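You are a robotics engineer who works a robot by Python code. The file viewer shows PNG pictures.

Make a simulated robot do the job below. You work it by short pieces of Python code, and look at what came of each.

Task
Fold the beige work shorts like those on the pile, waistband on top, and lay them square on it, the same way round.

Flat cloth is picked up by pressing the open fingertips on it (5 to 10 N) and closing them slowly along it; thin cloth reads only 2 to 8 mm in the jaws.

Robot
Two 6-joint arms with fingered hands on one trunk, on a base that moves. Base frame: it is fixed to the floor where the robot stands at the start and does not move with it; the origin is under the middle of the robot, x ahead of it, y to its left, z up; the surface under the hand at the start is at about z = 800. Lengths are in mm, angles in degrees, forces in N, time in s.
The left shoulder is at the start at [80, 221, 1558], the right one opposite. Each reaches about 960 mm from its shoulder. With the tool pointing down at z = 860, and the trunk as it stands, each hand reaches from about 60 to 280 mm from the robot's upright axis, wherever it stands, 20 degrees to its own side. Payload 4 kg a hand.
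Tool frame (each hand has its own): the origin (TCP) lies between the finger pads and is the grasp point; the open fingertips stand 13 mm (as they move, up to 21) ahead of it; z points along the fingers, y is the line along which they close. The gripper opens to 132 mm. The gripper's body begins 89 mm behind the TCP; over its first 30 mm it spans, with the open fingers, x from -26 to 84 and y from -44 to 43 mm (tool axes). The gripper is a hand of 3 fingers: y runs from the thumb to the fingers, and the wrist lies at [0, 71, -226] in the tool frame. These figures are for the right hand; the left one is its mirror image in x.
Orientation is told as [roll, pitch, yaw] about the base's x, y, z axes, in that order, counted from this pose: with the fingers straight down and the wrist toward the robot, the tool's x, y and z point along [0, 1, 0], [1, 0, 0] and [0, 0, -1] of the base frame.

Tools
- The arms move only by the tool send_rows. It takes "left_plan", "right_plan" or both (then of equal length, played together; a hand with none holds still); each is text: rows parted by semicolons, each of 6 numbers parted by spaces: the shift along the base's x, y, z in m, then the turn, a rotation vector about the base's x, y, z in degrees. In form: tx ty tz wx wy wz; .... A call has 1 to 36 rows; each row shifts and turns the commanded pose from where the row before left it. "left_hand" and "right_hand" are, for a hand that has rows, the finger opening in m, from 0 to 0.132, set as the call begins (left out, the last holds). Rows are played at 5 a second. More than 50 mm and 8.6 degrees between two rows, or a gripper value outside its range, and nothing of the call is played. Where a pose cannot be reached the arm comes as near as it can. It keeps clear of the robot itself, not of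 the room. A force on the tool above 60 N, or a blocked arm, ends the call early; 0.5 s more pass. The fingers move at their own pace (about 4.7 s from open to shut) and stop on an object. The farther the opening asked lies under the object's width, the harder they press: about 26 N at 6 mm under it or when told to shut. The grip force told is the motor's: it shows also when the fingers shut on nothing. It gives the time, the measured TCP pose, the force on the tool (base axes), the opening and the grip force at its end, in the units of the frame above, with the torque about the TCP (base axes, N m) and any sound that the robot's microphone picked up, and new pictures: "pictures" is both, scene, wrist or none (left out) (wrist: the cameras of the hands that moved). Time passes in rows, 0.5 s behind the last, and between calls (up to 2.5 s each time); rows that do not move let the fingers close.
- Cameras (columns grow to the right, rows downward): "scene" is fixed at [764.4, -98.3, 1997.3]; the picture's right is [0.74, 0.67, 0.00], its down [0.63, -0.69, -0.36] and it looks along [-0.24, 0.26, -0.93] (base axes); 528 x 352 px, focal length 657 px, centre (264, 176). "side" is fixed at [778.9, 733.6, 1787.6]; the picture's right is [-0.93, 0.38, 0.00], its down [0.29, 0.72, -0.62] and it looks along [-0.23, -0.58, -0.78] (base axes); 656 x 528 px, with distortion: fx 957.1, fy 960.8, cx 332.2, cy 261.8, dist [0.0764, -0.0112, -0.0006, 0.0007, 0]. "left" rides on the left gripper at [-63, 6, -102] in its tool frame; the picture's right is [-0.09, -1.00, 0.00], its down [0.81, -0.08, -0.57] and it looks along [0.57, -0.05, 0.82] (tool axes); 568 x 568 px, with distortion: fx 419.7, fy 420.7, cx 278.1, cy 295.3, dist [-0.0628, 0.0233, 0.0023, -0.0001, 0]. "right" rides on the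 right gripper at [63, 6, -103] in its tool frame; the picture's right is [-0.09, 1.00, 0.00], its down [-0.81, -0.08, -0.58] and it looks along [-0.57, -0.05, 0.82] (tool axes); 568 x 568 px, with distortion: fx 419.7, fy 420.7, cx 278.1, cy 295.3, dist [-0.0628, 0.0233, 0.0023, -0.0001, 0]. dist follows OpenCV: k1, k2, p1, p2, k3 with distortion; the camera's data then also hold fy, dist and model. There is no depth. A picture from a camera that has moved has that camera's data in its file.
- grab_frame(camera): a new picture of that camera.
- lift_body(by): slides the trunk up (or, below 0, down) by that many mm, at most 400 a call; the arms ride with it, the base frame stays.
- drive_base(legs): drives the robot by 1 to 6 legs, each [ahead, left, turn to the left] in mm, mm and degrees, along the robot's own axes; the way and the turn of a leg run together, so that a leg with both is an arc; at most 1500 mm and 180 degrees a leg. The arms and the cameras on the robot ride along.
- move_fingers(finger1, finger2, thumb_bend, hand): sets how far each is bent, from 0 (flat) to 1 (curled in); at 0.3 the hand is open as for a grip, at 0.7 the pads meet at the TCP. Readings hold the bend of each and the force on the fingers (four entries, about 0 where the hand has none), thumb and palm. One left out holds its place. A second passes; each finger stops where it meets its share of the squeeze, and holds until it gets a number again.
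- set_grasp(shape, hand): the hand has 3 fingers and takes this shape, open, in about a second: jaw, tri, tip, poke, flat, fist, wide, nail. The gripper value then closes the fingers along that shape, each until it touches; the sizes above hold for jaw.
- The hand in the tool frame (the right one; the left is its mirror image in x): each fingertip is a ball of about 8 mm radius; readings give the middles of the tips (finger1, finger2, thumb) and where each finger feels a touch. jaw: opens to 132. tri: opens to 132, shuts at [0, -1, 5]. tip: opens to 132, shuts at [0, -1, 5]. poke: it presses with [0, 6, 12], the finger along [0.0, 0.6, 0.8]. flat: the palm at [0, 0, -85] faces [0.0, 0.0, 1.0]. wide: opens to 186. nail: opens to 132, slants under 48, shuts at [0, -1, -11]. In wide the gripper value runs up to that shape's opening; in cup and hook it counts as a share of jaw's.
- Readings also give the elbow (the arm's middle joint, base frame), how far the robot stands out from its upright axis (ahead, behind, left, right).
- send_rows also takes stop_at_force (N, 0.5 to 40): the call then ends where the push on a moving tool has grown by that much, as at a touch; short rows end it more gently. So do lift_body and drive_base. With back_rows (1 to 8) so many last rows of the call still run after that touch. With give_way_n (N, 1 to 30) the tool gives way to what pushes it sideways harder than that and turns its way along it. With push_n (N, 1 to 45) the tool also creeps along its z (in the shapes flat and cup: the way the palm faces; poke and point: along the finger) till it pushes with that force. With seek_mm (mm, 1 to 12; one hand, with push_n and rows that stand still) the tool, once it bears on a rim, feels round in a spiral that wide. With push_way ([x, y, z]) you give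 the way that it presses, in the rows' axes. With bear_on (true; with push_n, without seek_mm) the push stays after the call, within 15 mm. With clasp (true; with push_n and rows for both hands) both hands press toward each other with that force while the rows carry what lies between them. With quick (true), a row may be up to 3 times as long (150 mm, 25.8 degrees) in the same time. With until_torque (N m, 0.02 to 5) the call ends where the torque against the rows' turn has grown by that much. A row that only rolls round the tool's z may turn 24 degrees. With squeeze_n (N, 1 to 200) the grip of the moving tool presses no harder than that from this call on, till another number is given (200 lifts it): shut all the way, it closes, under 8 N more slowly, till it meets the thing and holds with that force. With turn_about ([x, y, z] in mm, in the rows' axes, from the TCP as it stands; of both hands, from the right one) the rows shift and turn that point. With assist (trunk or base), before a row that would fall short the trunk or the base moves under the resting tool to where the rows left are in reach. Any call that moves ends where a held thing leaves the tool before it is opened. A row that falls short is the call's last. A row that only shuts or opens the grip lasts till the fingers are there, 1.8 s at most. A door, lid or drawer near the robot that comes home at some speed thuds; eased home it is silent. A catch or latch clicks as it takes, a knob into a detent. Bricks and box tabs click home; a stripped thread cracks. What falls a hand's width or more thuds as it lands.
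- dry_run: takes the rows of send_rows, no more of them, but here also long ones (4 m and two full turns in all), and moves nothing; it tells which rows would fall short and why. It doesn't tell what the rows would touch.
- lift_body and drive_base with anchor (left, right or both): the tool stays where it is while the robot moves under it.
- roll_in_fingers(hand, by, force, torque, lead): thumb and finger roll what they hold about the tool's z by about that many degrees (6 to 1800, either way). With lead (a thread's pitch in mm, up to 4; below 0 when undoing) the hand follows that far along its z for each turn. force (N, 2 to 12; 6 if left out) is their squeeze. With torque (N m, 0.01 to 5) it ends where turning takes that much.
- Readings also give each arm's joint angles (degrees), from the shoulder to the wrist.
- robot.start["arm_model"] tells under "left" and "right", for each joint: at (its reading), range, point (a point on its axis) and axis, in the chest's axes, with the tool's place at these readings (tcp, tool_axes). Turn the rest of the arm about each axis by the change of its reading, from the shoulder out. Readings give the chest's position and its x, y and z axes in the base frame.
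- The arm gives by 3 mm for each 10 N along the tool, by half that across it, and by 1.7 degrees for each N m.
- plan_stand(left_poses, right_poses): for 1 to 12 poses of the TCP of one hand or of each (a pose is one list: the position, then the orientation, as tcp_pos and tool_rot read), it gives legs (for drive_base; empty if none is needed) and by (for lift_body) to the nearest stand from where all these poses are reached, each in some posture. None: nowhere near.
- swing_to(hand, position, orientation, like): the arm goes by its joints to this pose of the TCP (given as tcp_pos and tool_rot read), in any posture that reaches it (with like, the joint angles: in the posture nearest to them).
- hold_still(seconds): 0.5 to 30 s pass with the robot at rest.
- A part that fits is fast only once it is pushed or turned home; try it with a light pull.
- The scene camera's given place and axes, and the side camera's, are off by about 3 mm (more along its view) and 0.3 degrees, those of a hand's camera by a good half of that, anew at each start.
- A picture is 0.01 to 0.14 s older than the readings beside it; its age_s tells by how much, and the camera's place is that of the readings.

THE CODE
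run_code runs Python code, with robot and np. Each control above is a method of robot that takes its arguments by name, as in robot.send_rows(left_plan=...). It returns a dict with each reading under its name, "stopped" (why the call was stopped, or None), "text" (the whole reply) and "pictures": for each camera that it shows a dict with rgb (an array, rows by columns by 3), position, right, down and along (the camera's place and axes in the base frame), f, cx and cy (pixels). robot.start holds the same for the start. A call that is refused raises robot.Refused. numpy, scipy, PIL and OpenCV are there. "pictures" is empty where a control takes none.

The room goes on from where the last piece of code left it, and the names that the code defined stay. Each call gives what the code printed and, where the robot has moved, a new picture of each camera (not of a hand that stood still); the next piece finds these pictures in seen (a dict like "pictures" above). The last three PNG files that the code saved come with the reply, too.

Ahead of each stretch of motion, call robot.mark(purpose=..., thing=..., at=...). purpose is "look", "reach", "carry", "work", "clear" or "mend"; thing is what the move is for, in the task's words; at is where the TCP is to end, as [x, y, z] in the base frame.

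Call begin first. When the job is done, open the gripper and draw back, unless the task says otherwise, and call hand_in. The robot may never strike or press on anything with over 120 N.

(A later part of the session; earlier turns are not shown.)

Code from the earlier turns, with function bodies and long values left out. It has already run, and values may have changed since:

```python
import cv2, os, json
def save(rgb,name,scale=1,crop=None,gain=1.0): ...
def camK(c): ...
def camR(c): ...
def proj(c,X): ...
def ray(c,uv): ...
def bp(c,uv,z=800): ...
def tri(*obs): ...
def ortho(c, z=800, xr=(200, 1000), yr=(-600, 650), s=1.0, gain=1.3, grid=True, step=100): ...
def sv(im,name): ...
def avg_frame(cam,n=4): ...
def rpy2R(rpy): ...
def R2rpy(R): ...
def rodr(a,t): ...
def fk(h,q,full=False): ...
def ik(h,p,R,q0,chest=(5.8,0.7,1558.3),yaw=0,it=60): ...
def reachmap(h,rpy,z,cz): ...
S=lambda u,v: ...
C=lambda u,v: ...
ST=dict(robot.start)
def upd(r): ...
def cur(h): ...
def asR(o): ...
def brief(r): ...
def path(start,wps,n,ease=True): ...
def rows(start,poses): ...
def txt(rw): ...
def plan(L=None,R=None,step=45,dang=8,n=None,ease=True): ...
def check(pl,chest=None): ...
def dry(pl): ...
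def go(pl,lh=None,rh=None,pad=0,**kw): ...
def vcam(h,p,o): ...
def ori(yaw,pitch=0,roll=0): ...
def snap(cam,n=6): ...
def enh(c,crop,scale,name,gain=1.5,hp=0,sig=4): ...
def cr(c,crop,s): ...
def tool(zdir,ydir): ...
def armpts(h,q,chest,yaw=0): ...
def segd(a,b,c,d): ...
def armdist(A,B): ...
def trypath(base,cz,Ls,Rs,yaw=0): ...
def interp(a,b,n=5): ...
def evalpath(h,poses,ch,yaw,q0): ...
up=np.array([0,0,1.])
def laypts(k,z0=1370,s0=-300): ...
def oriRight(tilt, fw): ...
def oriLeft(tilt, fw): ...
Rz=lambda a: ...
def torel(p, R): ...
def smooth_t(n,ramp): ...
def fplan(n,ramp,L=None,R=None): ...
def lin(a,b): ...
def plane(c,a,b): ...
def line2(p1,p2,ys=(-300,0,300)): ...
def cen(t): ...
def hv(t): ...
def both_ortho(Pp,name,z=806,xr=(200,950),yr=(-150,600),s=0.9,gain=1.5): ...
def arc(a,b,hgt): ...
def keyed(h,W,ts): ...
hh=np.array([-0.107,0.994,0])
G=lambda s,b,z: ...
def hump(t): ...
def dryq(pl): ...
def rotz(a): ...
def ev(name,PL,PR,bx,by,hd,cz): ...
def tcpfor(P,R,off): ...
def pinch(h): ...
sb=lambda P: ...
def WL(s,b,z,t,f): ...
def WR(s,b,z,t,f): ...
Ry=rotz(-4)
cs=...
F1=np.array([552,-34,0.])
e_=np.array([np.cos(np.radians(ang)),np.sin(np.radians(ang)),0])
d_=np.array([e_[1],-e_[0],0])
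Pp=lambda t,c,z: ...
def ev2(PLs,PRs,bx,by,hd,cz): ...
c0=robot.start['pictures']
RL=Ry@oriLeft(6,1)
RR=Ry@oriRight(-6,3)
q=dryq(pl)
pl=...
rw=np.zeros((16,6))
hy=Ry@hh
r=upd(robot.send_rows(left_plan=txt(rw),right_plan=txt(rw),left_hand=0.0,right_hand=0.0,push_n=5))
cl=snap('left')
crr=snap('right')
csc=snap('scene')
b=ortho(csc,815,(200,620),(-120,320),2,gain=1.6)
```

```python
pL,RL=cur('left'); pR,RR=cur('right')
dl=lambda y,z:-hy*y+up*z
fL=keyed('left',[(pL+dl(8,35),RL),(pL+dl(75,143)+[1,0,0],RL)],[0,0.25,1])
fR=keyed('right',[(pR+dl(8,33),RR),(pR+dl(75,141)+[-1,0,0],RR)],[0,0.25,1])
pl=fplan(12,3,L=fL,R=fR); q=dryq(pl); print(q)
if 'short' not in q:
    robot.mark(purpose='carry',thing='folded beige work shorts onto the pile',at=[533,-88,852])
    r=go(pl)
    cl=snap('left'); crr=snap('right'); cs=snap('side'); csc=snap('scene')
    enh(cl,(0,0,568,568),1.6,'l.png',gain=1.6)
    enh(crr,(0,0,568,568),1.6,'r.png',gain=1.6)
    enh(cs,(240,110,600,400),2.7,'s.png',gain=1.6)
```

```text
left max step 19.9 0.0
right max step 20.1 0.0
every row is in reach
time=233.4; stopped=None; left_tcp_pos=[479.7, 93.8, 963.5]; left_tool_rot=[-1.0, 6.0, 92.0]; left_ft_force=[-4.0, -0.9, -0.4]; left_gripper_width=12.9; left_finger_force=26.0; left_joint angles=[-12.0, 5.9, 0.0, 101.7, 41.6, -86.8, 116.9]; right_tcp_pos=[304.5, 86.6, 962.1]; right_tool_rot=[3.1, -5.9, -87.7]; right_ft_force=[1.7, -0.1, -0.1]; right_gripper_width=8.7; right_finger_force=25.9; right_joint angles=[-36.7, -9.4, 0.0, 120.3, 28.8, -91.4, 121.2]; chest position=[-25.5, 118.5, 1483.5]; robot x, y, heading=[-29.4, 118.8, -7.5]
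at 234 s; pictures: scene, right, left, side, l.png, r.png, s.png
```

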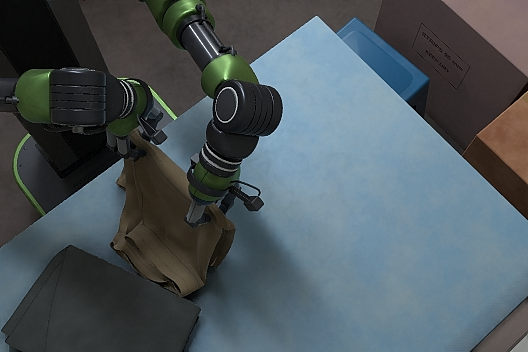

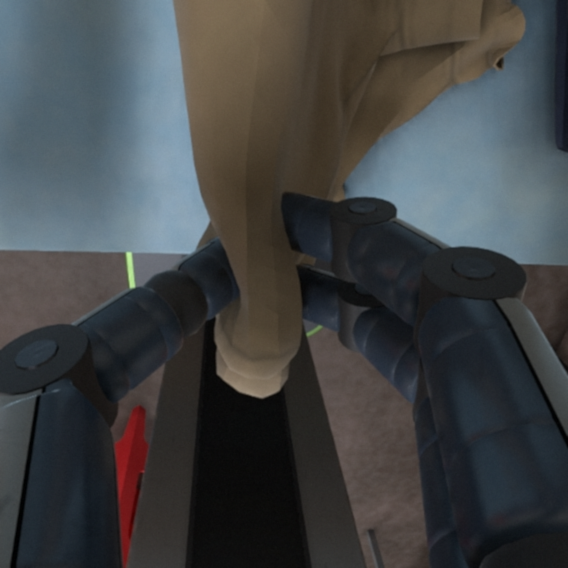

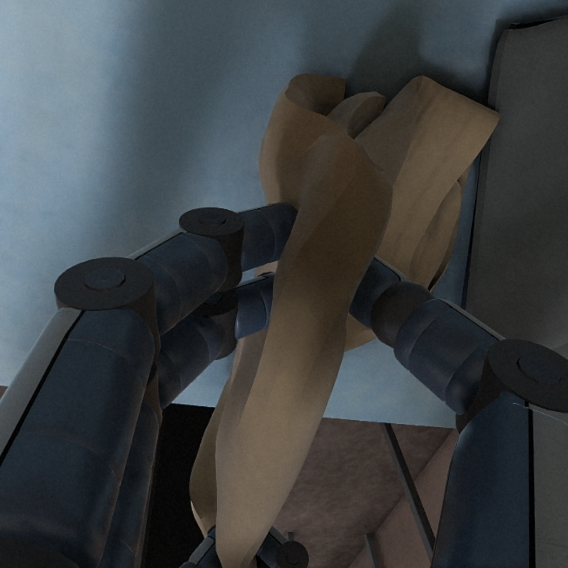

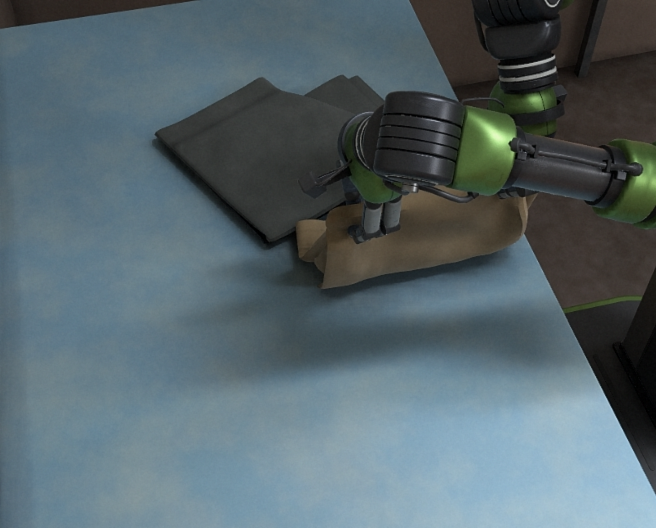

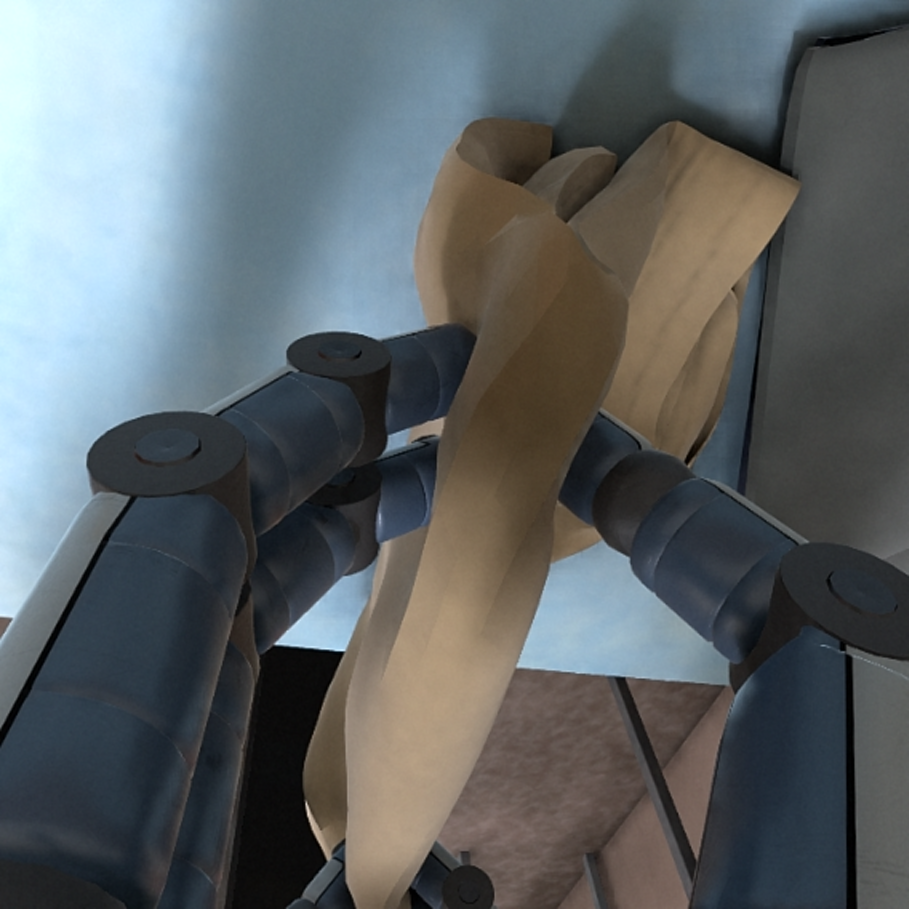

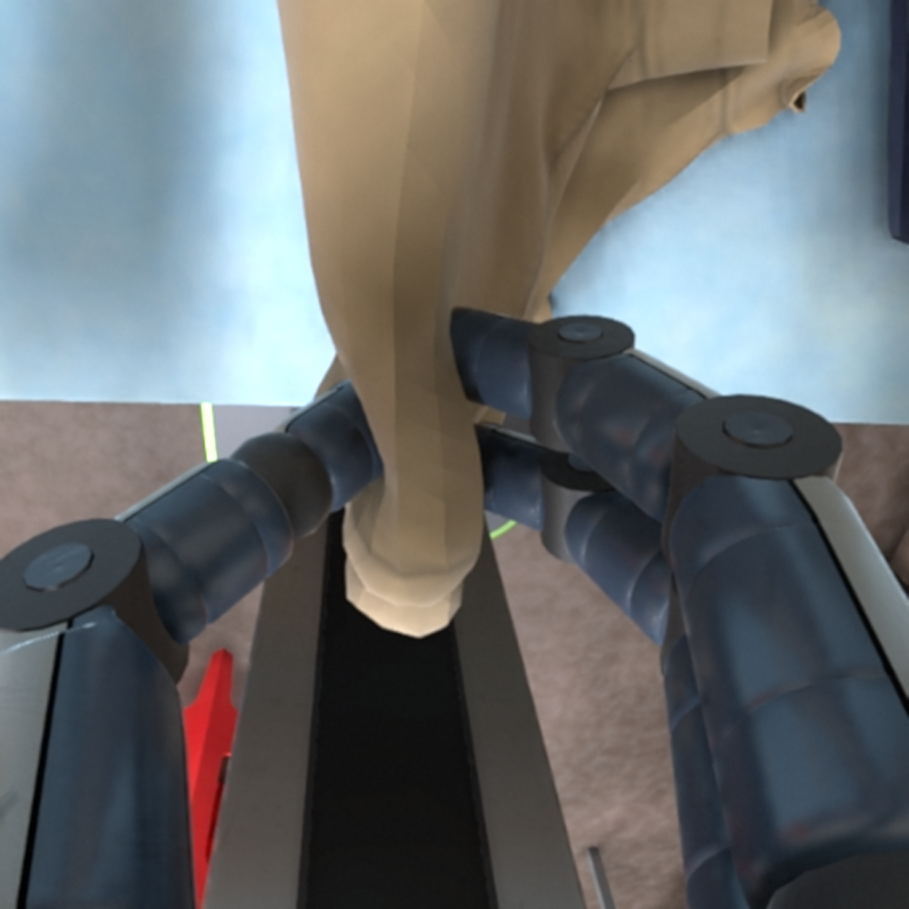

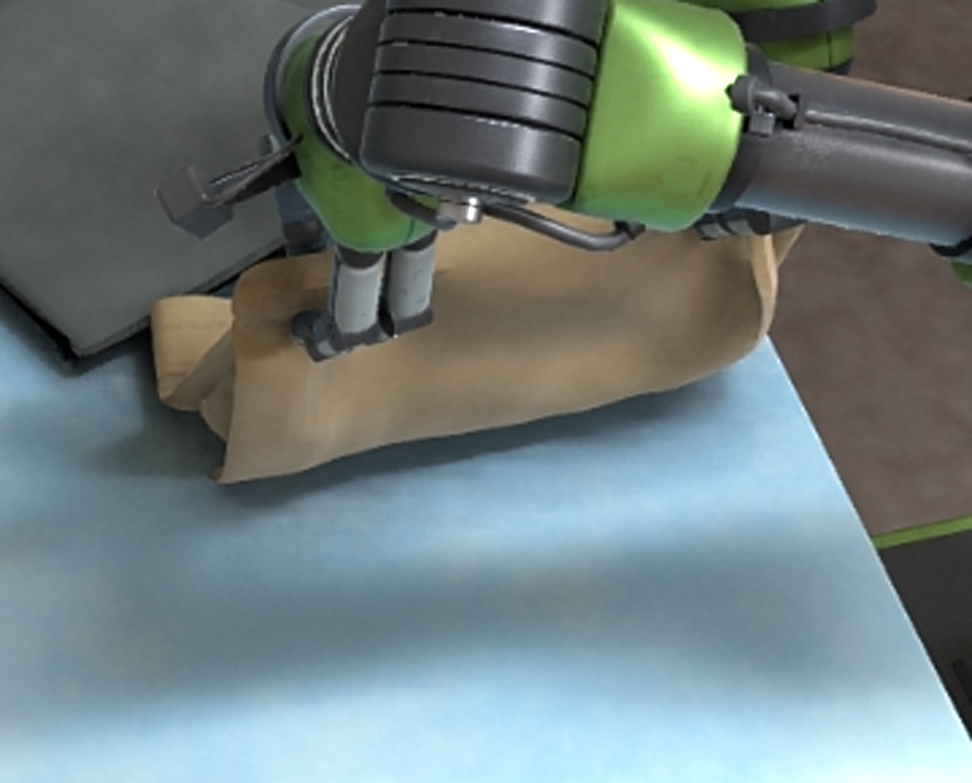

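```python
r=upd(robot.lift_body(by=105)); brief(r)
cl=snap('left'); crr=snap('right'); cs=snap('side'); csc=snap('scene')
enh(cl,(140,0,480,340),2.7,'l.png',gain=1.7)
enh(csc,(70,110,290,330),4.2,'sc.png',gain=1.8)
enh(cs,(240,110,600,400),2.7,'s.png',gain=1.6)
```

```text
time=235.9; stopped=None; left_tcp_pos=[479.7, 93.7, 1066.5]; left_tool_rot=[-0.9, 6.0, 92.0]; left_ft_force=[-3.6, -1.1, -0.7]; left_gripper_width=12.9; left_finger_force=25.9; left_joint angles=[-12.0, 5.9, 0.0, 101.5, 41.6, -86.7, 116.8]; right_tcp_pos=[304.6, 86.4, 1064.9]; right_tool_rot=[3.1, -5.9, -87.7]; right_ft_force=[1.7, -0.3, -0.5]; right_gripper_width=8.7; right_finger_force=26.1; right_joint angles=[-36.7, -9.4, 0.0, 120.2, 28.8, -91.3, 121.1]; chest position=[-25.7, 118.5, 1587.1]; robot x, y, heading=[-29.4, 118.8, -7.5]
at 238 s; pictures: scene, right, left, side, l.png, sc.png, s.png
```

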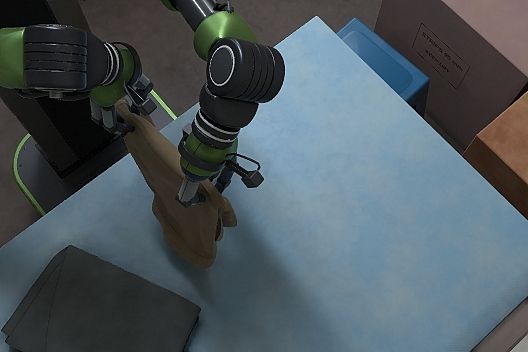

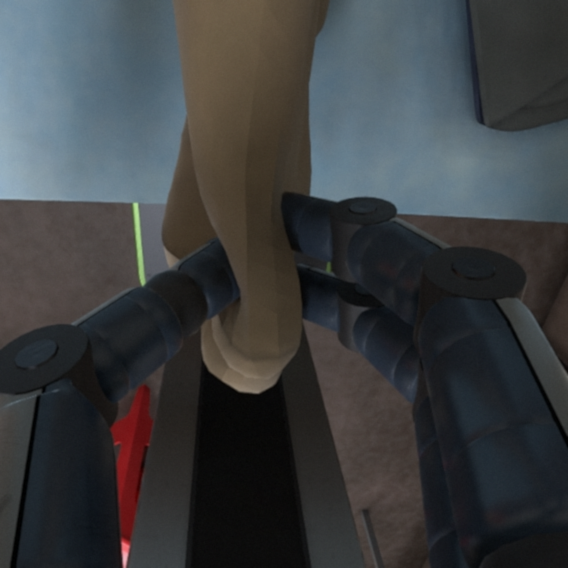

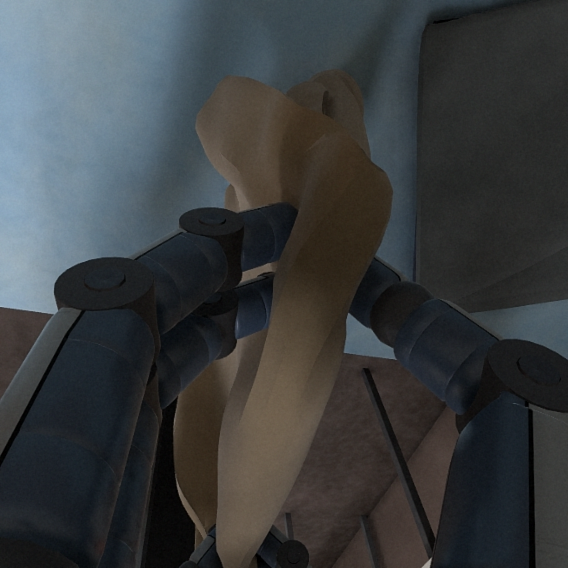

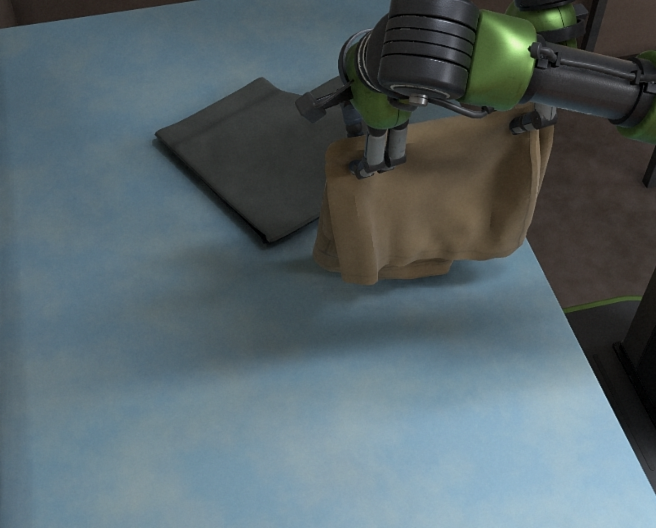

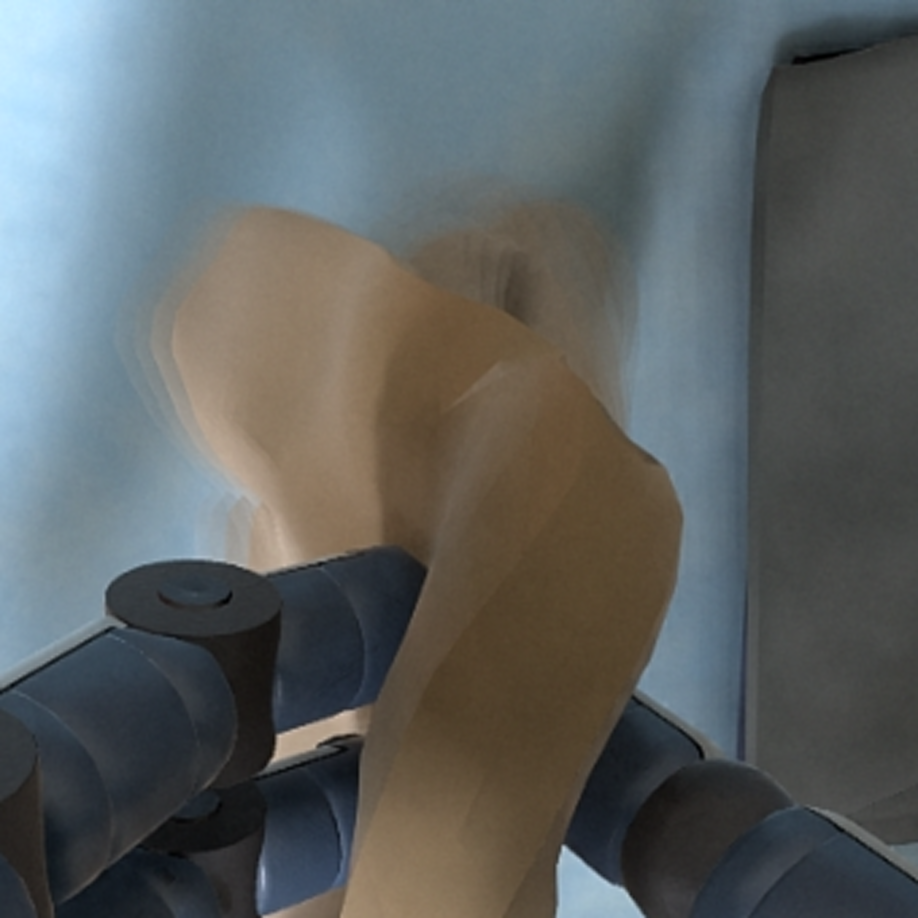

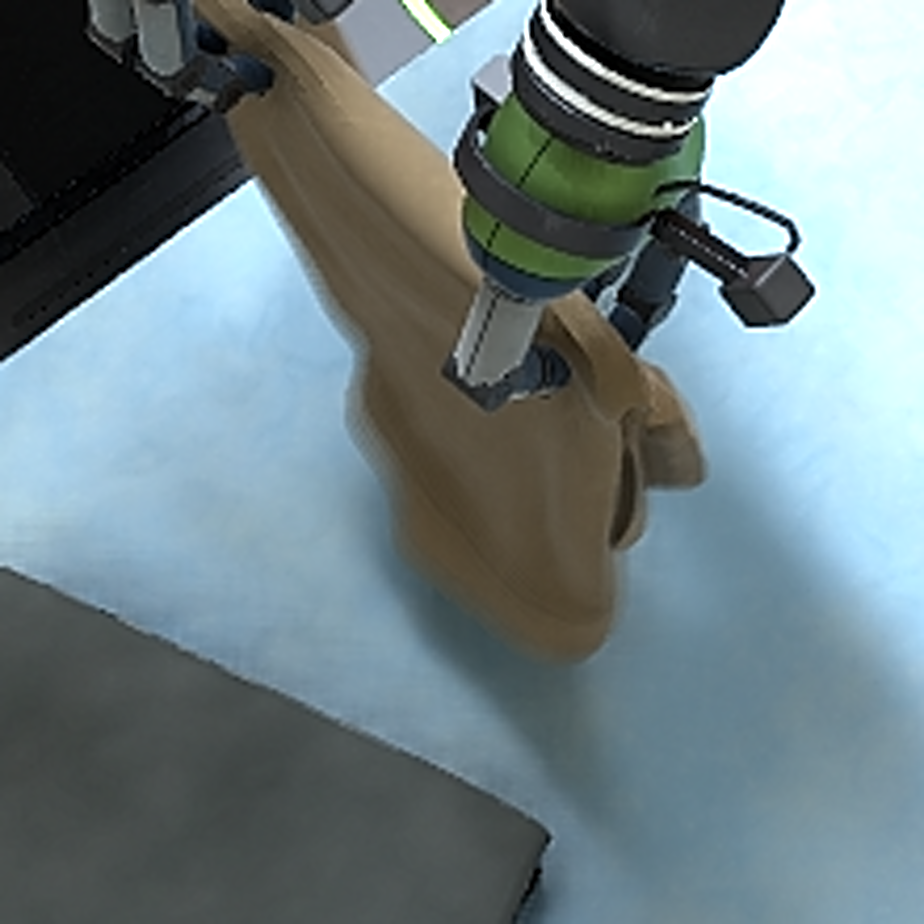

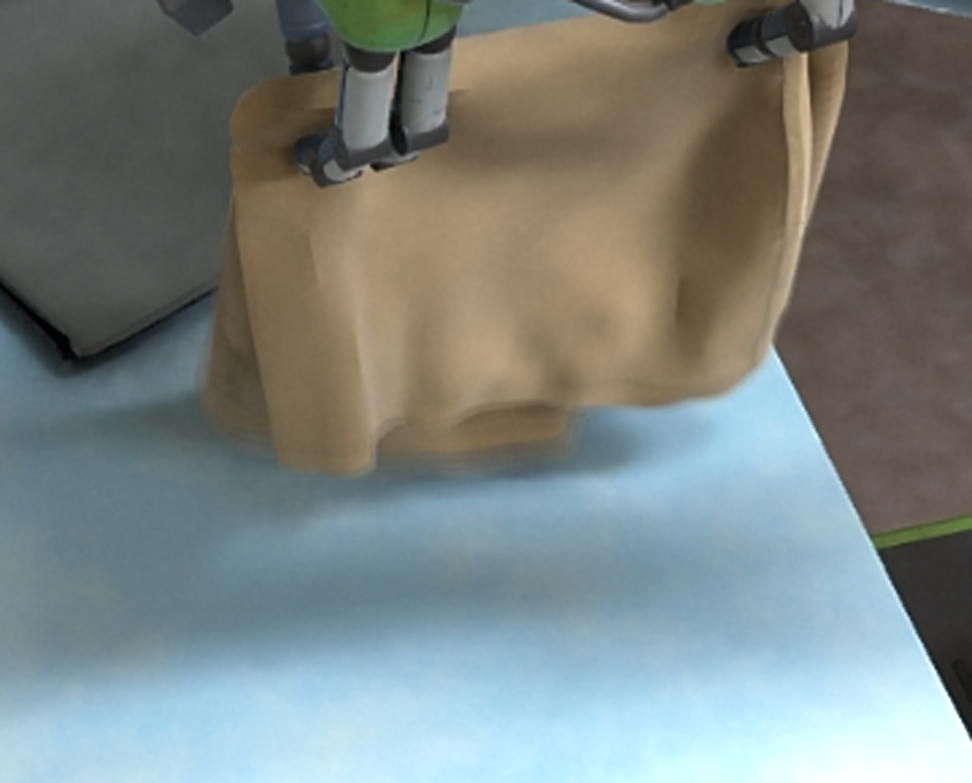

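```python
cl=snap('left',2); crr=snap('right',2); cs=snap('side',3); csc=snap('scene',3)
enh(cl,(140,0,480,340),2.7,'l.png',gain=1.7)
enh(csc,(90,90,270,290),4.6,'sc.png',gain=2.0)
enh(cs,(290,90,570,310),3.5,'s.png',gain=1.7)
```

```text
at 239 s; pictures: l.png, sc.png, s.png
```

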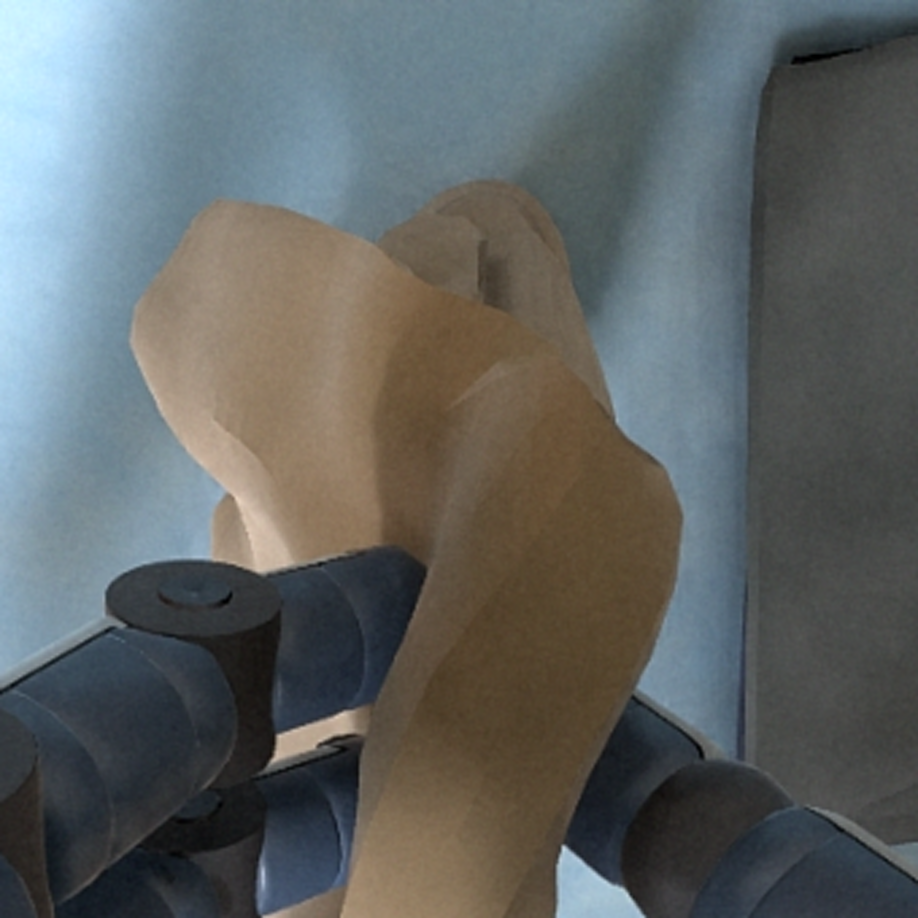

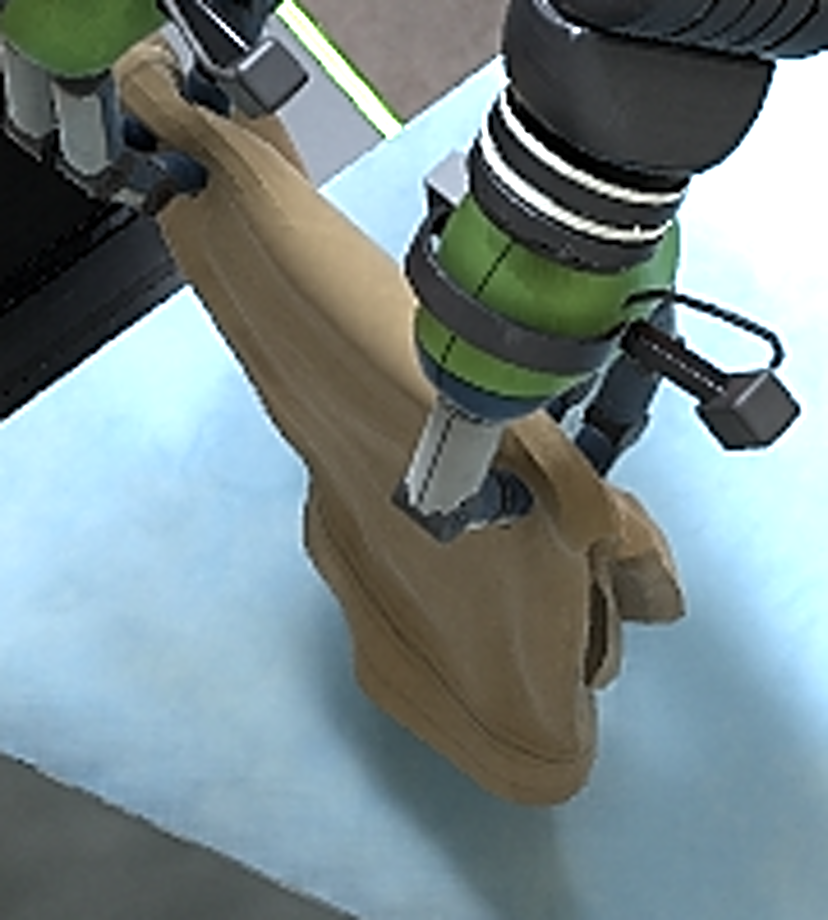

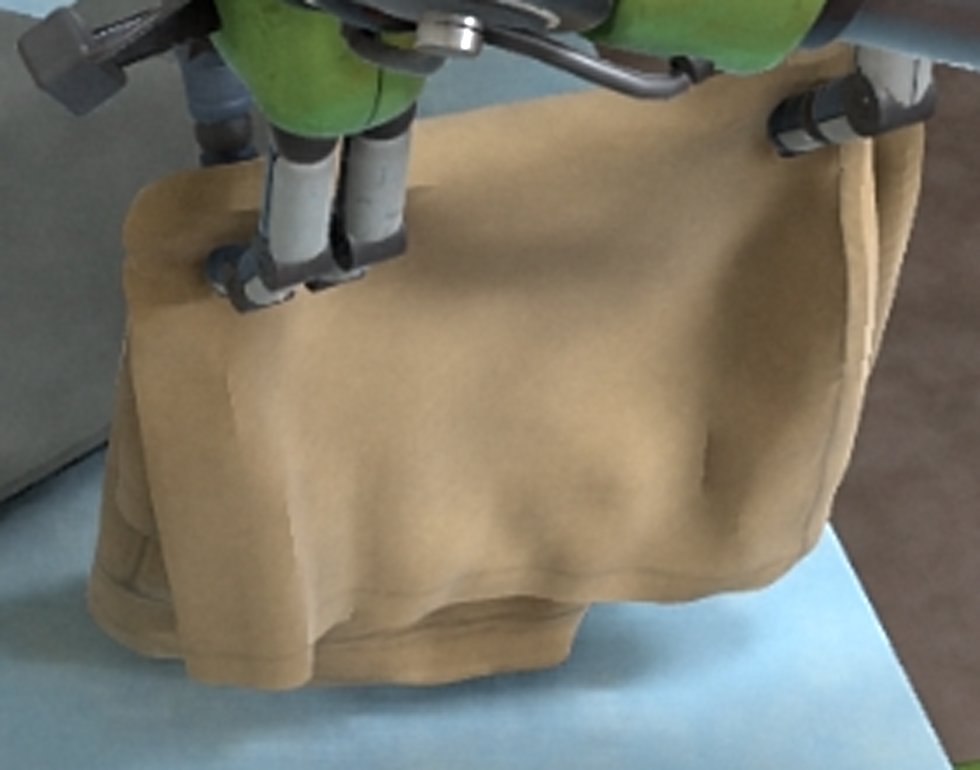

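```python
fl=cr(cl,(140,0),2.7); fsc=cr(csc,(90,90),4.6); fs=cr(cs,(290,90),3.5)
print('leg far hem',tri(fs(187,682),fsc(660,622)),tri(fs(187,682),fl(218,200)))
print('leg pleat',tri(fs(290,688),fsc(686,612)),tri(fs(290,688),fl(132,330)))
print('waist far',tri(fs(92,615),fsc(565,800)),tri(fs(92,615),fl(500,182)))
print('waist near',tri(fs(568,660),fsc(305,540)))
print('top leg hem',tri(fs(135,530),fsc(600,688)))
for y in (90,105,120):
    v=ray(*fs(775,585)); o=np.array(cs['position']); print('leg near hem',o+v*(y-o[1])/v[1])
print('ridge top far',tri(fs(150,187),fsc(590,545)))
print(pinch('left'),pinch('right'))
```

```text
leg far hem (array([506. , 109.5, 894.4]), [4.481057957700889, 3.0058326938291264]) (array([510.7, 112.5, 897.6]), [1.4780111104157947, 3.1450398841210374])
leg pleat (array([491.5, 122.6, 889.3]), [10.386234965928265, 6.905030228865368]) (array([481.9, 130.2, 901.6]), [0.8289759082044917, 1.6243881688525086])
waist far (array([515.9,  40.8, 853.4]), [2.397805925672268, 1.68366173953979]) (array([517.8,  42.1, 854. ]), [1.1876081110294432, 2.332496220698061])
waist near (array([329. ,  59.4, 756.4]), [0.052787169377055264, 0.022437281269976437])
top leg hem (array([512.1,  70.1, 930.6]), [1.5423365376121332, 1.0703978781618897])
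leg near hem [263.6  90.  807.1]
leg near hem [275.7 105.  829.9]
leg near hem [287.7 120.  852.8]
ridge top far (array([ 512.7,   76.3, 1092.5]), [1.530383737179295, 1.0841793544783542])
[ 480.5   82.  1064.5] [ 304.6   90.8 1061.3]
at 239 s; pictures: none, as the robot has not moved
```

```python
c0s=robot.start['pictures']['side']
def pile_ortho(c,z=832,tr=(-60,340),crng=(-50,330),s=2.4,gain=2.2):
    ts_=np.arange(tr[0],tr[1],1/s); cs_=np.arange(crng[0],crng[1],1/s)
    T,C=np.meshgrid(ts_,cs_)
    P=F1+T[...,None]*d_-C[...,None]*e_+up*z
    uv=proj(c,P).astype(np.float32)
    im=np.clip(cv2.remap(np.asarray(c['rgb'],np.float32),uv[...,0],uv[...,1],cv2.INTER_CUBIC)*gain,0,255).astype(np.uint8).copy()
    for t in range(-50,int(tr[1]),50):
        for cc in range(0,int(crng[1]),50):
            cv2.drawMarker(im,(int((t-tr[0])*s),int((cc-crng[0])*s)),(255,255,0),0,7,1)
        cv2.putText(im,str(t),(int((t-tr[0])*s)+2,12),0,0.45,(255,255,0),1)
    for cc in range(0,int(crng[1]),50): cv2.putText(im,str(cc),(2,int((cc-crng[0])*s)-2),0,0.45,(255,255,0),1)
    return im
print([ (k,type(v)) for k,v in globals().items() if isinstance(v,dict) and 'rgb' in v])
sv(pile_ortho(c0s),'p.png'); sv(pile_ortho(csc),'p2.png')
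offL=np.mean([np.mean(ST['left_fingertips'][:2],0),ST['left_fingertips'][2]],0); offR=np.mean([np.mean(ST['right_fingertips'][:2],0),ST['right_fingertips'][2]],0)
print(offL,offR)
Rq=rotz(21-6.14)
def QL(t,c,z,ti,f): R=Rq@oriLeft(ti,f); return (tcpfor(Pp(t,c,z),R,offL),R)
def QR(t,c,z,ti,f): R=Rq@oriRight(-ti,f); return (tcpfor(Pp(t,c,z),R,offR),R)
qL=np.array(ST['left_joint angles']); qR=np.array(ST['right_joint angles'])
PLs=[QL(270,38,1060,6,3),QL(320,38,1025,6,3),QL(160,38,990,6,2),QL(48,38,856,14,0)]
PRs=[QR(272,214,1062,6,8),QR(322,214,1038,6,8),QR(162,214,1008,6,5),QR(50,214,856,14,3)]
for bx,by,hd in ((-58,-135,-7.5),(-55,-150,-7.5),(-60,-140,-12)): ev2(PLs,PRs,bx,by,hd,1587)
```

```text
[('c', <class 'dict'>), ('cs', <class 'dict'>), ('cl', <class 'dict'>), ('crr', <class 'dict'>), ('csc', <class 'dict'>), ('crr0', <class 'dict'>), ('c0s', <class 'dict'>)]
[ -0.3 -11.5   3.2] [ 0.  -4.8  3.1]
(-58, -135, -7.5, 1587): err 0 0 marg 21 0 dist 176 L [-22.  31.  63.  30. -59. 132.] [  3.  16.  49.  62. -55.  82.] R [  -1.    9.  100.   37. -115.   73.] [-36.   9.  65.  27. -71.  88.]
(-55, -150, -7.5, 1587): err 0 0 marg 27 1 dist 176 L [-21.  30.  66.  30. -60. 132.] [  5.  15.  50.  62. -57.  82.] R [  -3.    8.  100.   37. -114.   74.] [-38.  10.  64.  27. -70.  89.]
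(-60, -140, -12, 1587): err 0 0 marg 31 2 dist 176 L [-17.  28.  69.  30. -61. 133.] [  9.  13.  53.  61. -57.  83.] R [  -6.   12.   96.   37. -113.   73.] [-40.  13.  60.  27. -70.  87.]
at 239 s; pictures: p.png, p2.png
```

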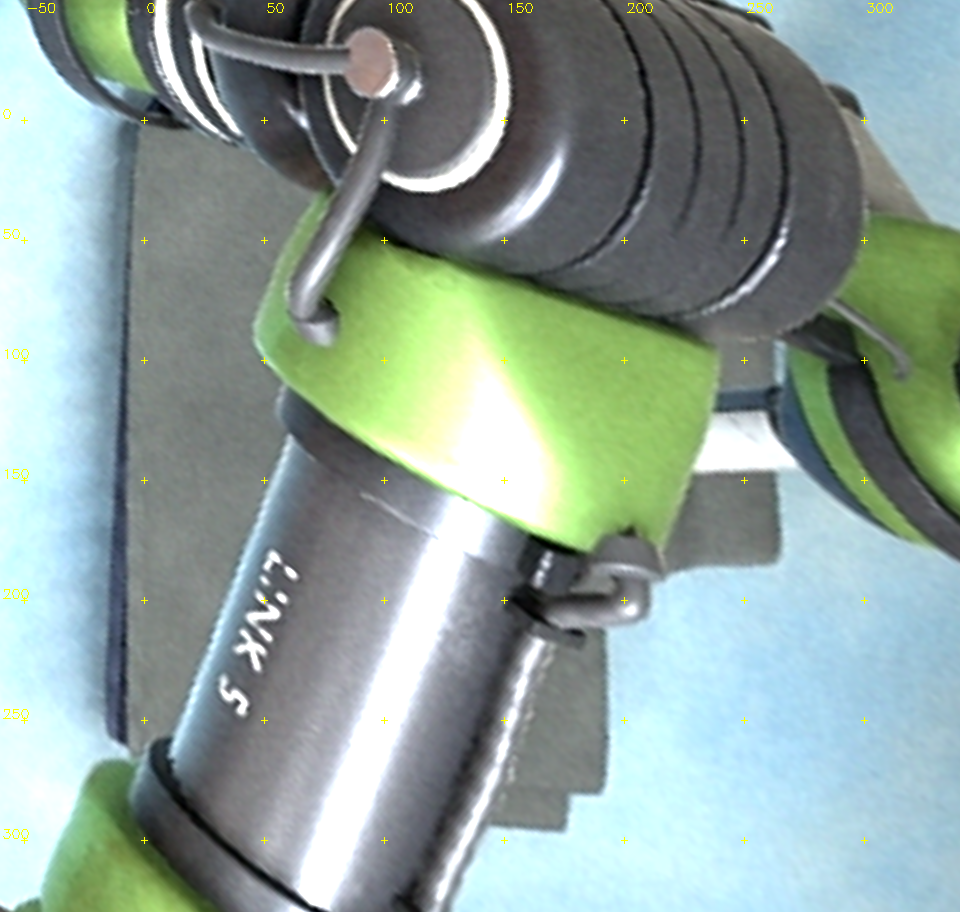

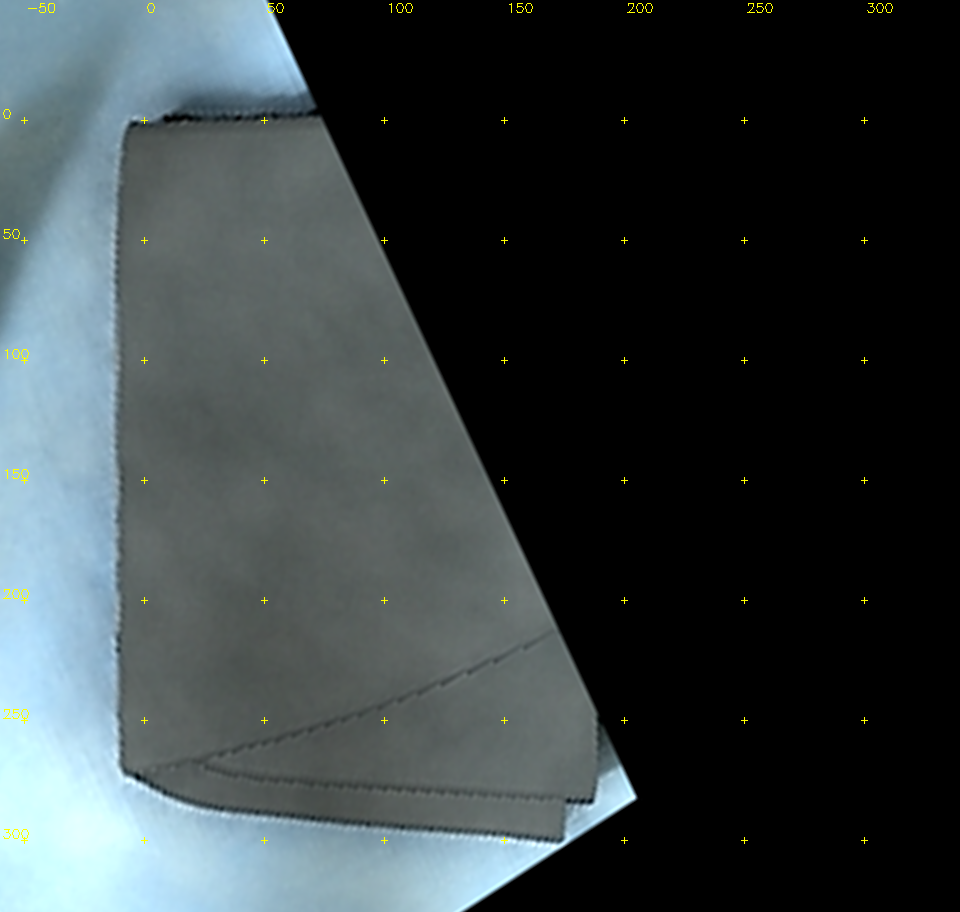

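```python
r=upd(robot.drive_base(legs=[[4,-270,0]])); brief(r)
tc=lambda P:np.round([d_@(P-F1),-e_@(P-F1),P[2]],1)
print(tc(pinch('left')),tc(pinch('right')))
fL=keyed('left',[QL(285,48,1062,6,3),QL(322,41,1030,6,3)],[0,0.72,1])
fR=keyed('right',[QR(283,224,1060,6,10),QR(324,217,1043,6,9)],[0,0.72,1])
pl=fplan(16,4,L=fL,R=fR)
print([round(float(np.linalg.norm((a[0]+a[1]@offL)-(b[0]+b[1]@offR)))) for a,b in zip(pl['left'][0],pl['right'][0])])
check(pl); dry(pl)
```

```text
time=241.0; stopped=None; left_tcp_pos=[446.4, -186.0, 1067.7]; left_tool_rot=[-1.0, 5.8, 92.3]; left_ft_force=[-3.8, -2.0, -0.1]; left_gripper_width=12.9; left_finger_force=26.1; left_joint angles=[-11.7, 5.9, 0.0, 101.7, 41.8, -86.9, 116.7]; right_tcp_pos=[271.4, -194.3, 1065.7]; right_tool_rot=[3.2, -5.7, -87.4]; right_ft_force=[0.9, -1.3, -0.8]; right_gripper_width=8.7; right_finger_force=26.3; right_joint angles=[-36.9, -9.2, 0.0, 120.2, 28.6, -91.3, 121.4]; chest position=[-59.6, -168.3, 1587.0]; robot x, y, heading=[-60.8, -159.1, -7.4]
[ 124.4  149.4 1065.7] [  63.7  314.6 1062.1]
left max step 25.9 2.2
right max step 33.4 2.3
[176, 175, 174, 173, 173, 173, 173, 174, 175, 176, 176, 176, 176, 176, 176, 176]
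left rows 16 worst 0.2 at 14 q_end [-22.5  37.7   0.   47.3  33.3 -50.2 126.6]
right rows 16 worst 0.3 at 12 q_end [   1.6   10.8    0.    93.6   36.  -112.2   67.9]
every row is in reach
left fingertips at the last pose, as now bent (base frame): [[617.0, -335.0, 1027.0], [595.0, -343.0, 1028.0], [614.0, -360.0, 1032.0]]
right fingertips at the last pose, as now bent (base frame): [[458.0, -409.0, 1044.0], [436.0, -419.0, 1041.0], [440.0, -395.0, 1043.0]]
at 241 s; pictures: scene, right, left, side
```

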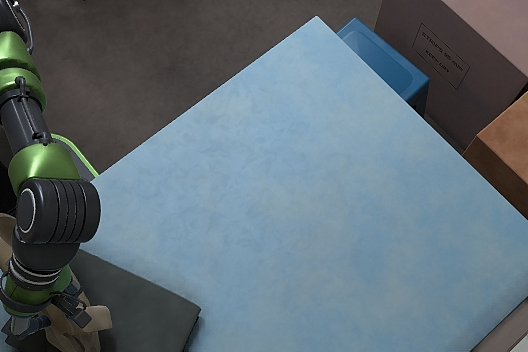

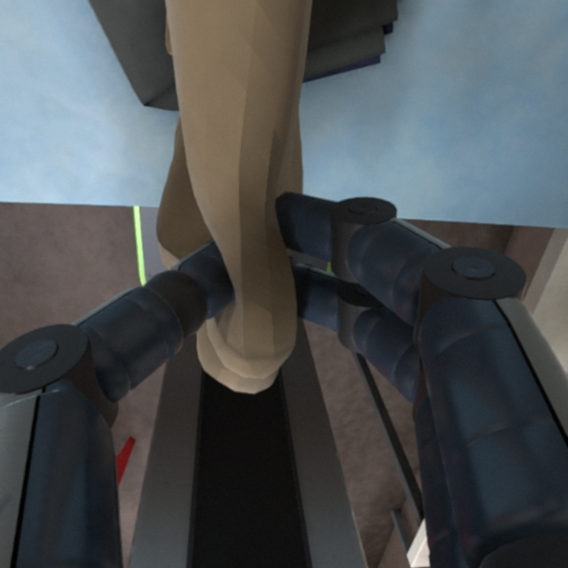

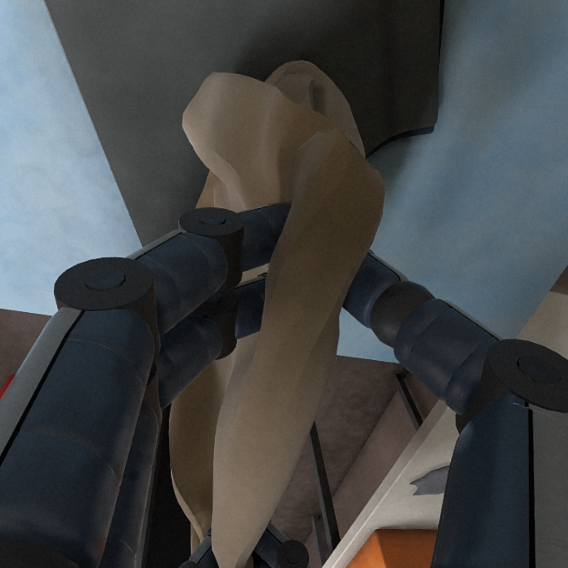

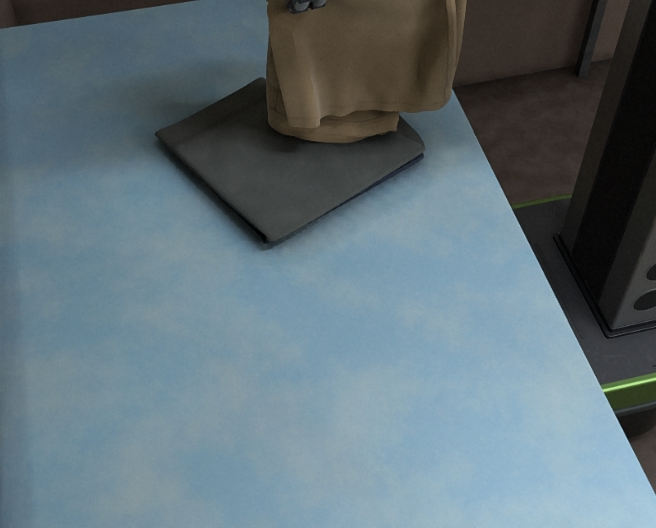

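```python
cl_old=cl; cl=snap('left',3); crr=snap('right',3)
enh(cl,(280,230,568,568),2.8,'l.png',gain=1.5)
enh(crr,(330,200,568,568),2.5,'r.png',gain=1.5)
enh(cl_old,(330,380,568,568),4,'lo.png',gain=1.5)
print(cl['position'],cl_old['position'],crr['position'])
for uv in [(330,560),(440,410),(565,285),(352,535),(437,532),(352,565)]:
    print(uv,ray(cl,uv).round(3))
print(ray(cl_old,(425,560)).round(3))
A=evalpath('right',pl['right'][0],ST['chest position'],-7.6,ST['right_joint angles'])[2]
print(A[0].round(0),A[-1].round(0), ST['right_elbow'], ST['stands out'])
```

```text
[ 507.2 -163.6 1169.8] [ 540.3  112.3 1169.7] [ 328.9 -183.  1171.9]
(330, 560) [-0.9 -0.3 -0.4]
(440, 410) [-0.7 -0.5 -0.6]
(565, 285) [-0.4 -0.7 -0.6]
(352, 535) [-0.9 -0.3 -0.4]
(437, 532) [-0.8 -0.5 -0.4]
(352, 565) [-0.9 -0.3 -0.4]
[-0.8 -0.4 -0.3]
[[ -15. -398. 1587.]
 [ -29. -406. 1211.]
 [ 263. -245. 1297.]
 [ 273. -196. 1066.]] [[ -15. -398. 1587.]
 [  92. -415. 1226.]
 [ 428. -469. 1276.]
 [ 444. -413. 1047.]] [-30.0, -401.0, 1211.0] [590.0, 290.0, 300.0, 330.0]
at 243 s; pictures: l.png, r.png, lo.png
```

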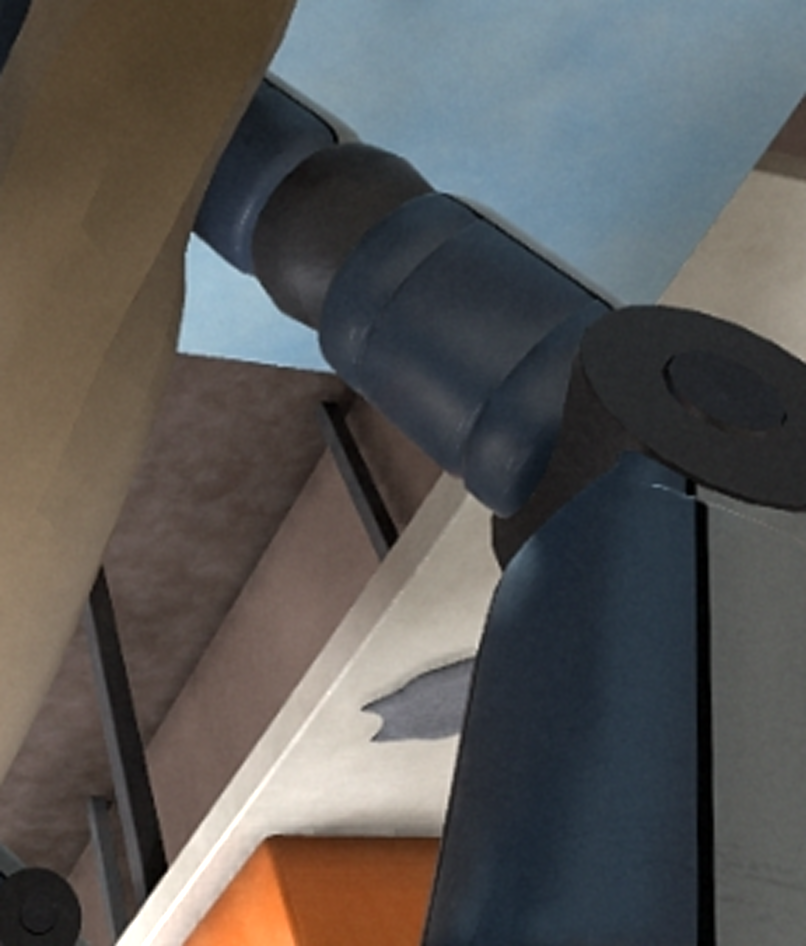

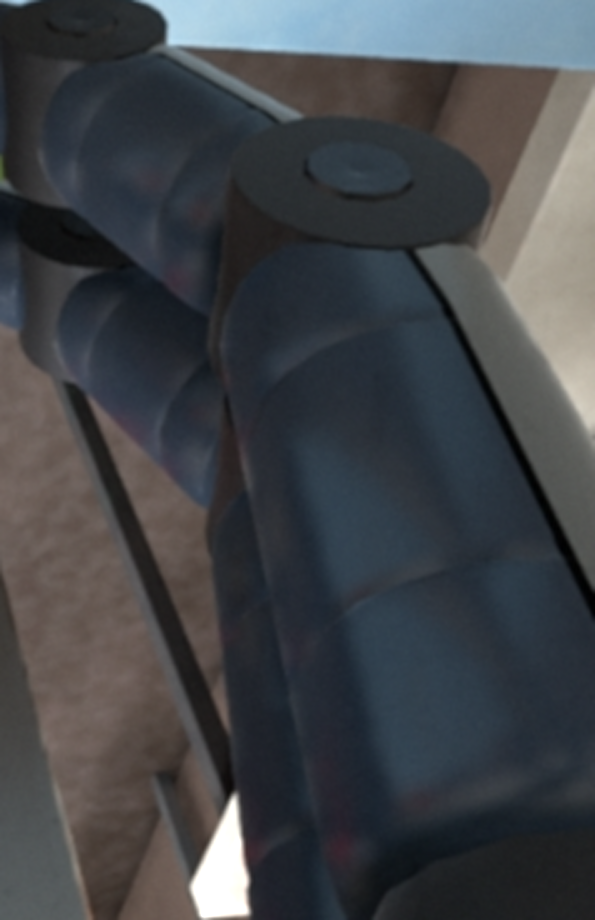

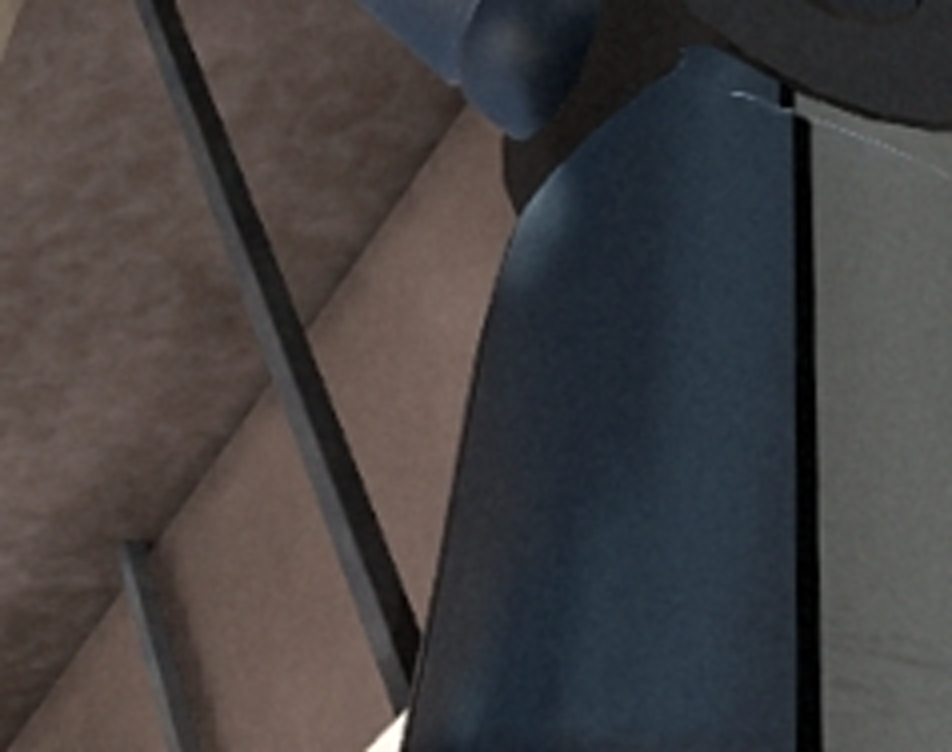

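```python
r=go(pl)
print(tc(pinch('left')),tc(pinch('right')))
cl=snap('left',2); crr=snap('right',2); cs=snap('side',3)
enh(cl,(0,0,568,568),1.6,'l.png',gain=1.6)
enh(crr,(0,0,568,568),1.6,'r.png',gain=1.6)
enh(cs,(80,0,440,260),2.7,'s.png',gain=1.7)
```

```text
time=247.5; stopped=None; left_tcp_pos=[606.1, -338.9, 1032.0]; left_tool_rot=[-3.1, 6.3, 110.8]; left_ft_force=[-2.6, -1.7, 1.1]; left_gripper_width=12.9; left_finger_force=25.8; left_joint angles=[-23.2, 36.6, 0.0, 50.0, 32.7, -50.7, 127.5]; right_tcp_pos=[444.4, -408.6, 1046.4]; right_tool_rot=[9.2, -6.0, -68.9]; right_ft_force=[1.2, -0.1, -1.6]; right_gripper_width=8.7; right_finger_force=25.8; right_joint angles=[2.3, 9.7, 0.0, 95.6, 36.1, -112.9, 67.6]; chest position=[-56.5, -162.2, 1587.0]; robot x, y, heading=[-60.8, -159.2, -7.4]
[ 318.7   39.5 1030.1] [ 319.8  215.7 1042.7]
at 248 s; pictures: scene, right, left, side, l.png, r.png, s.png
```

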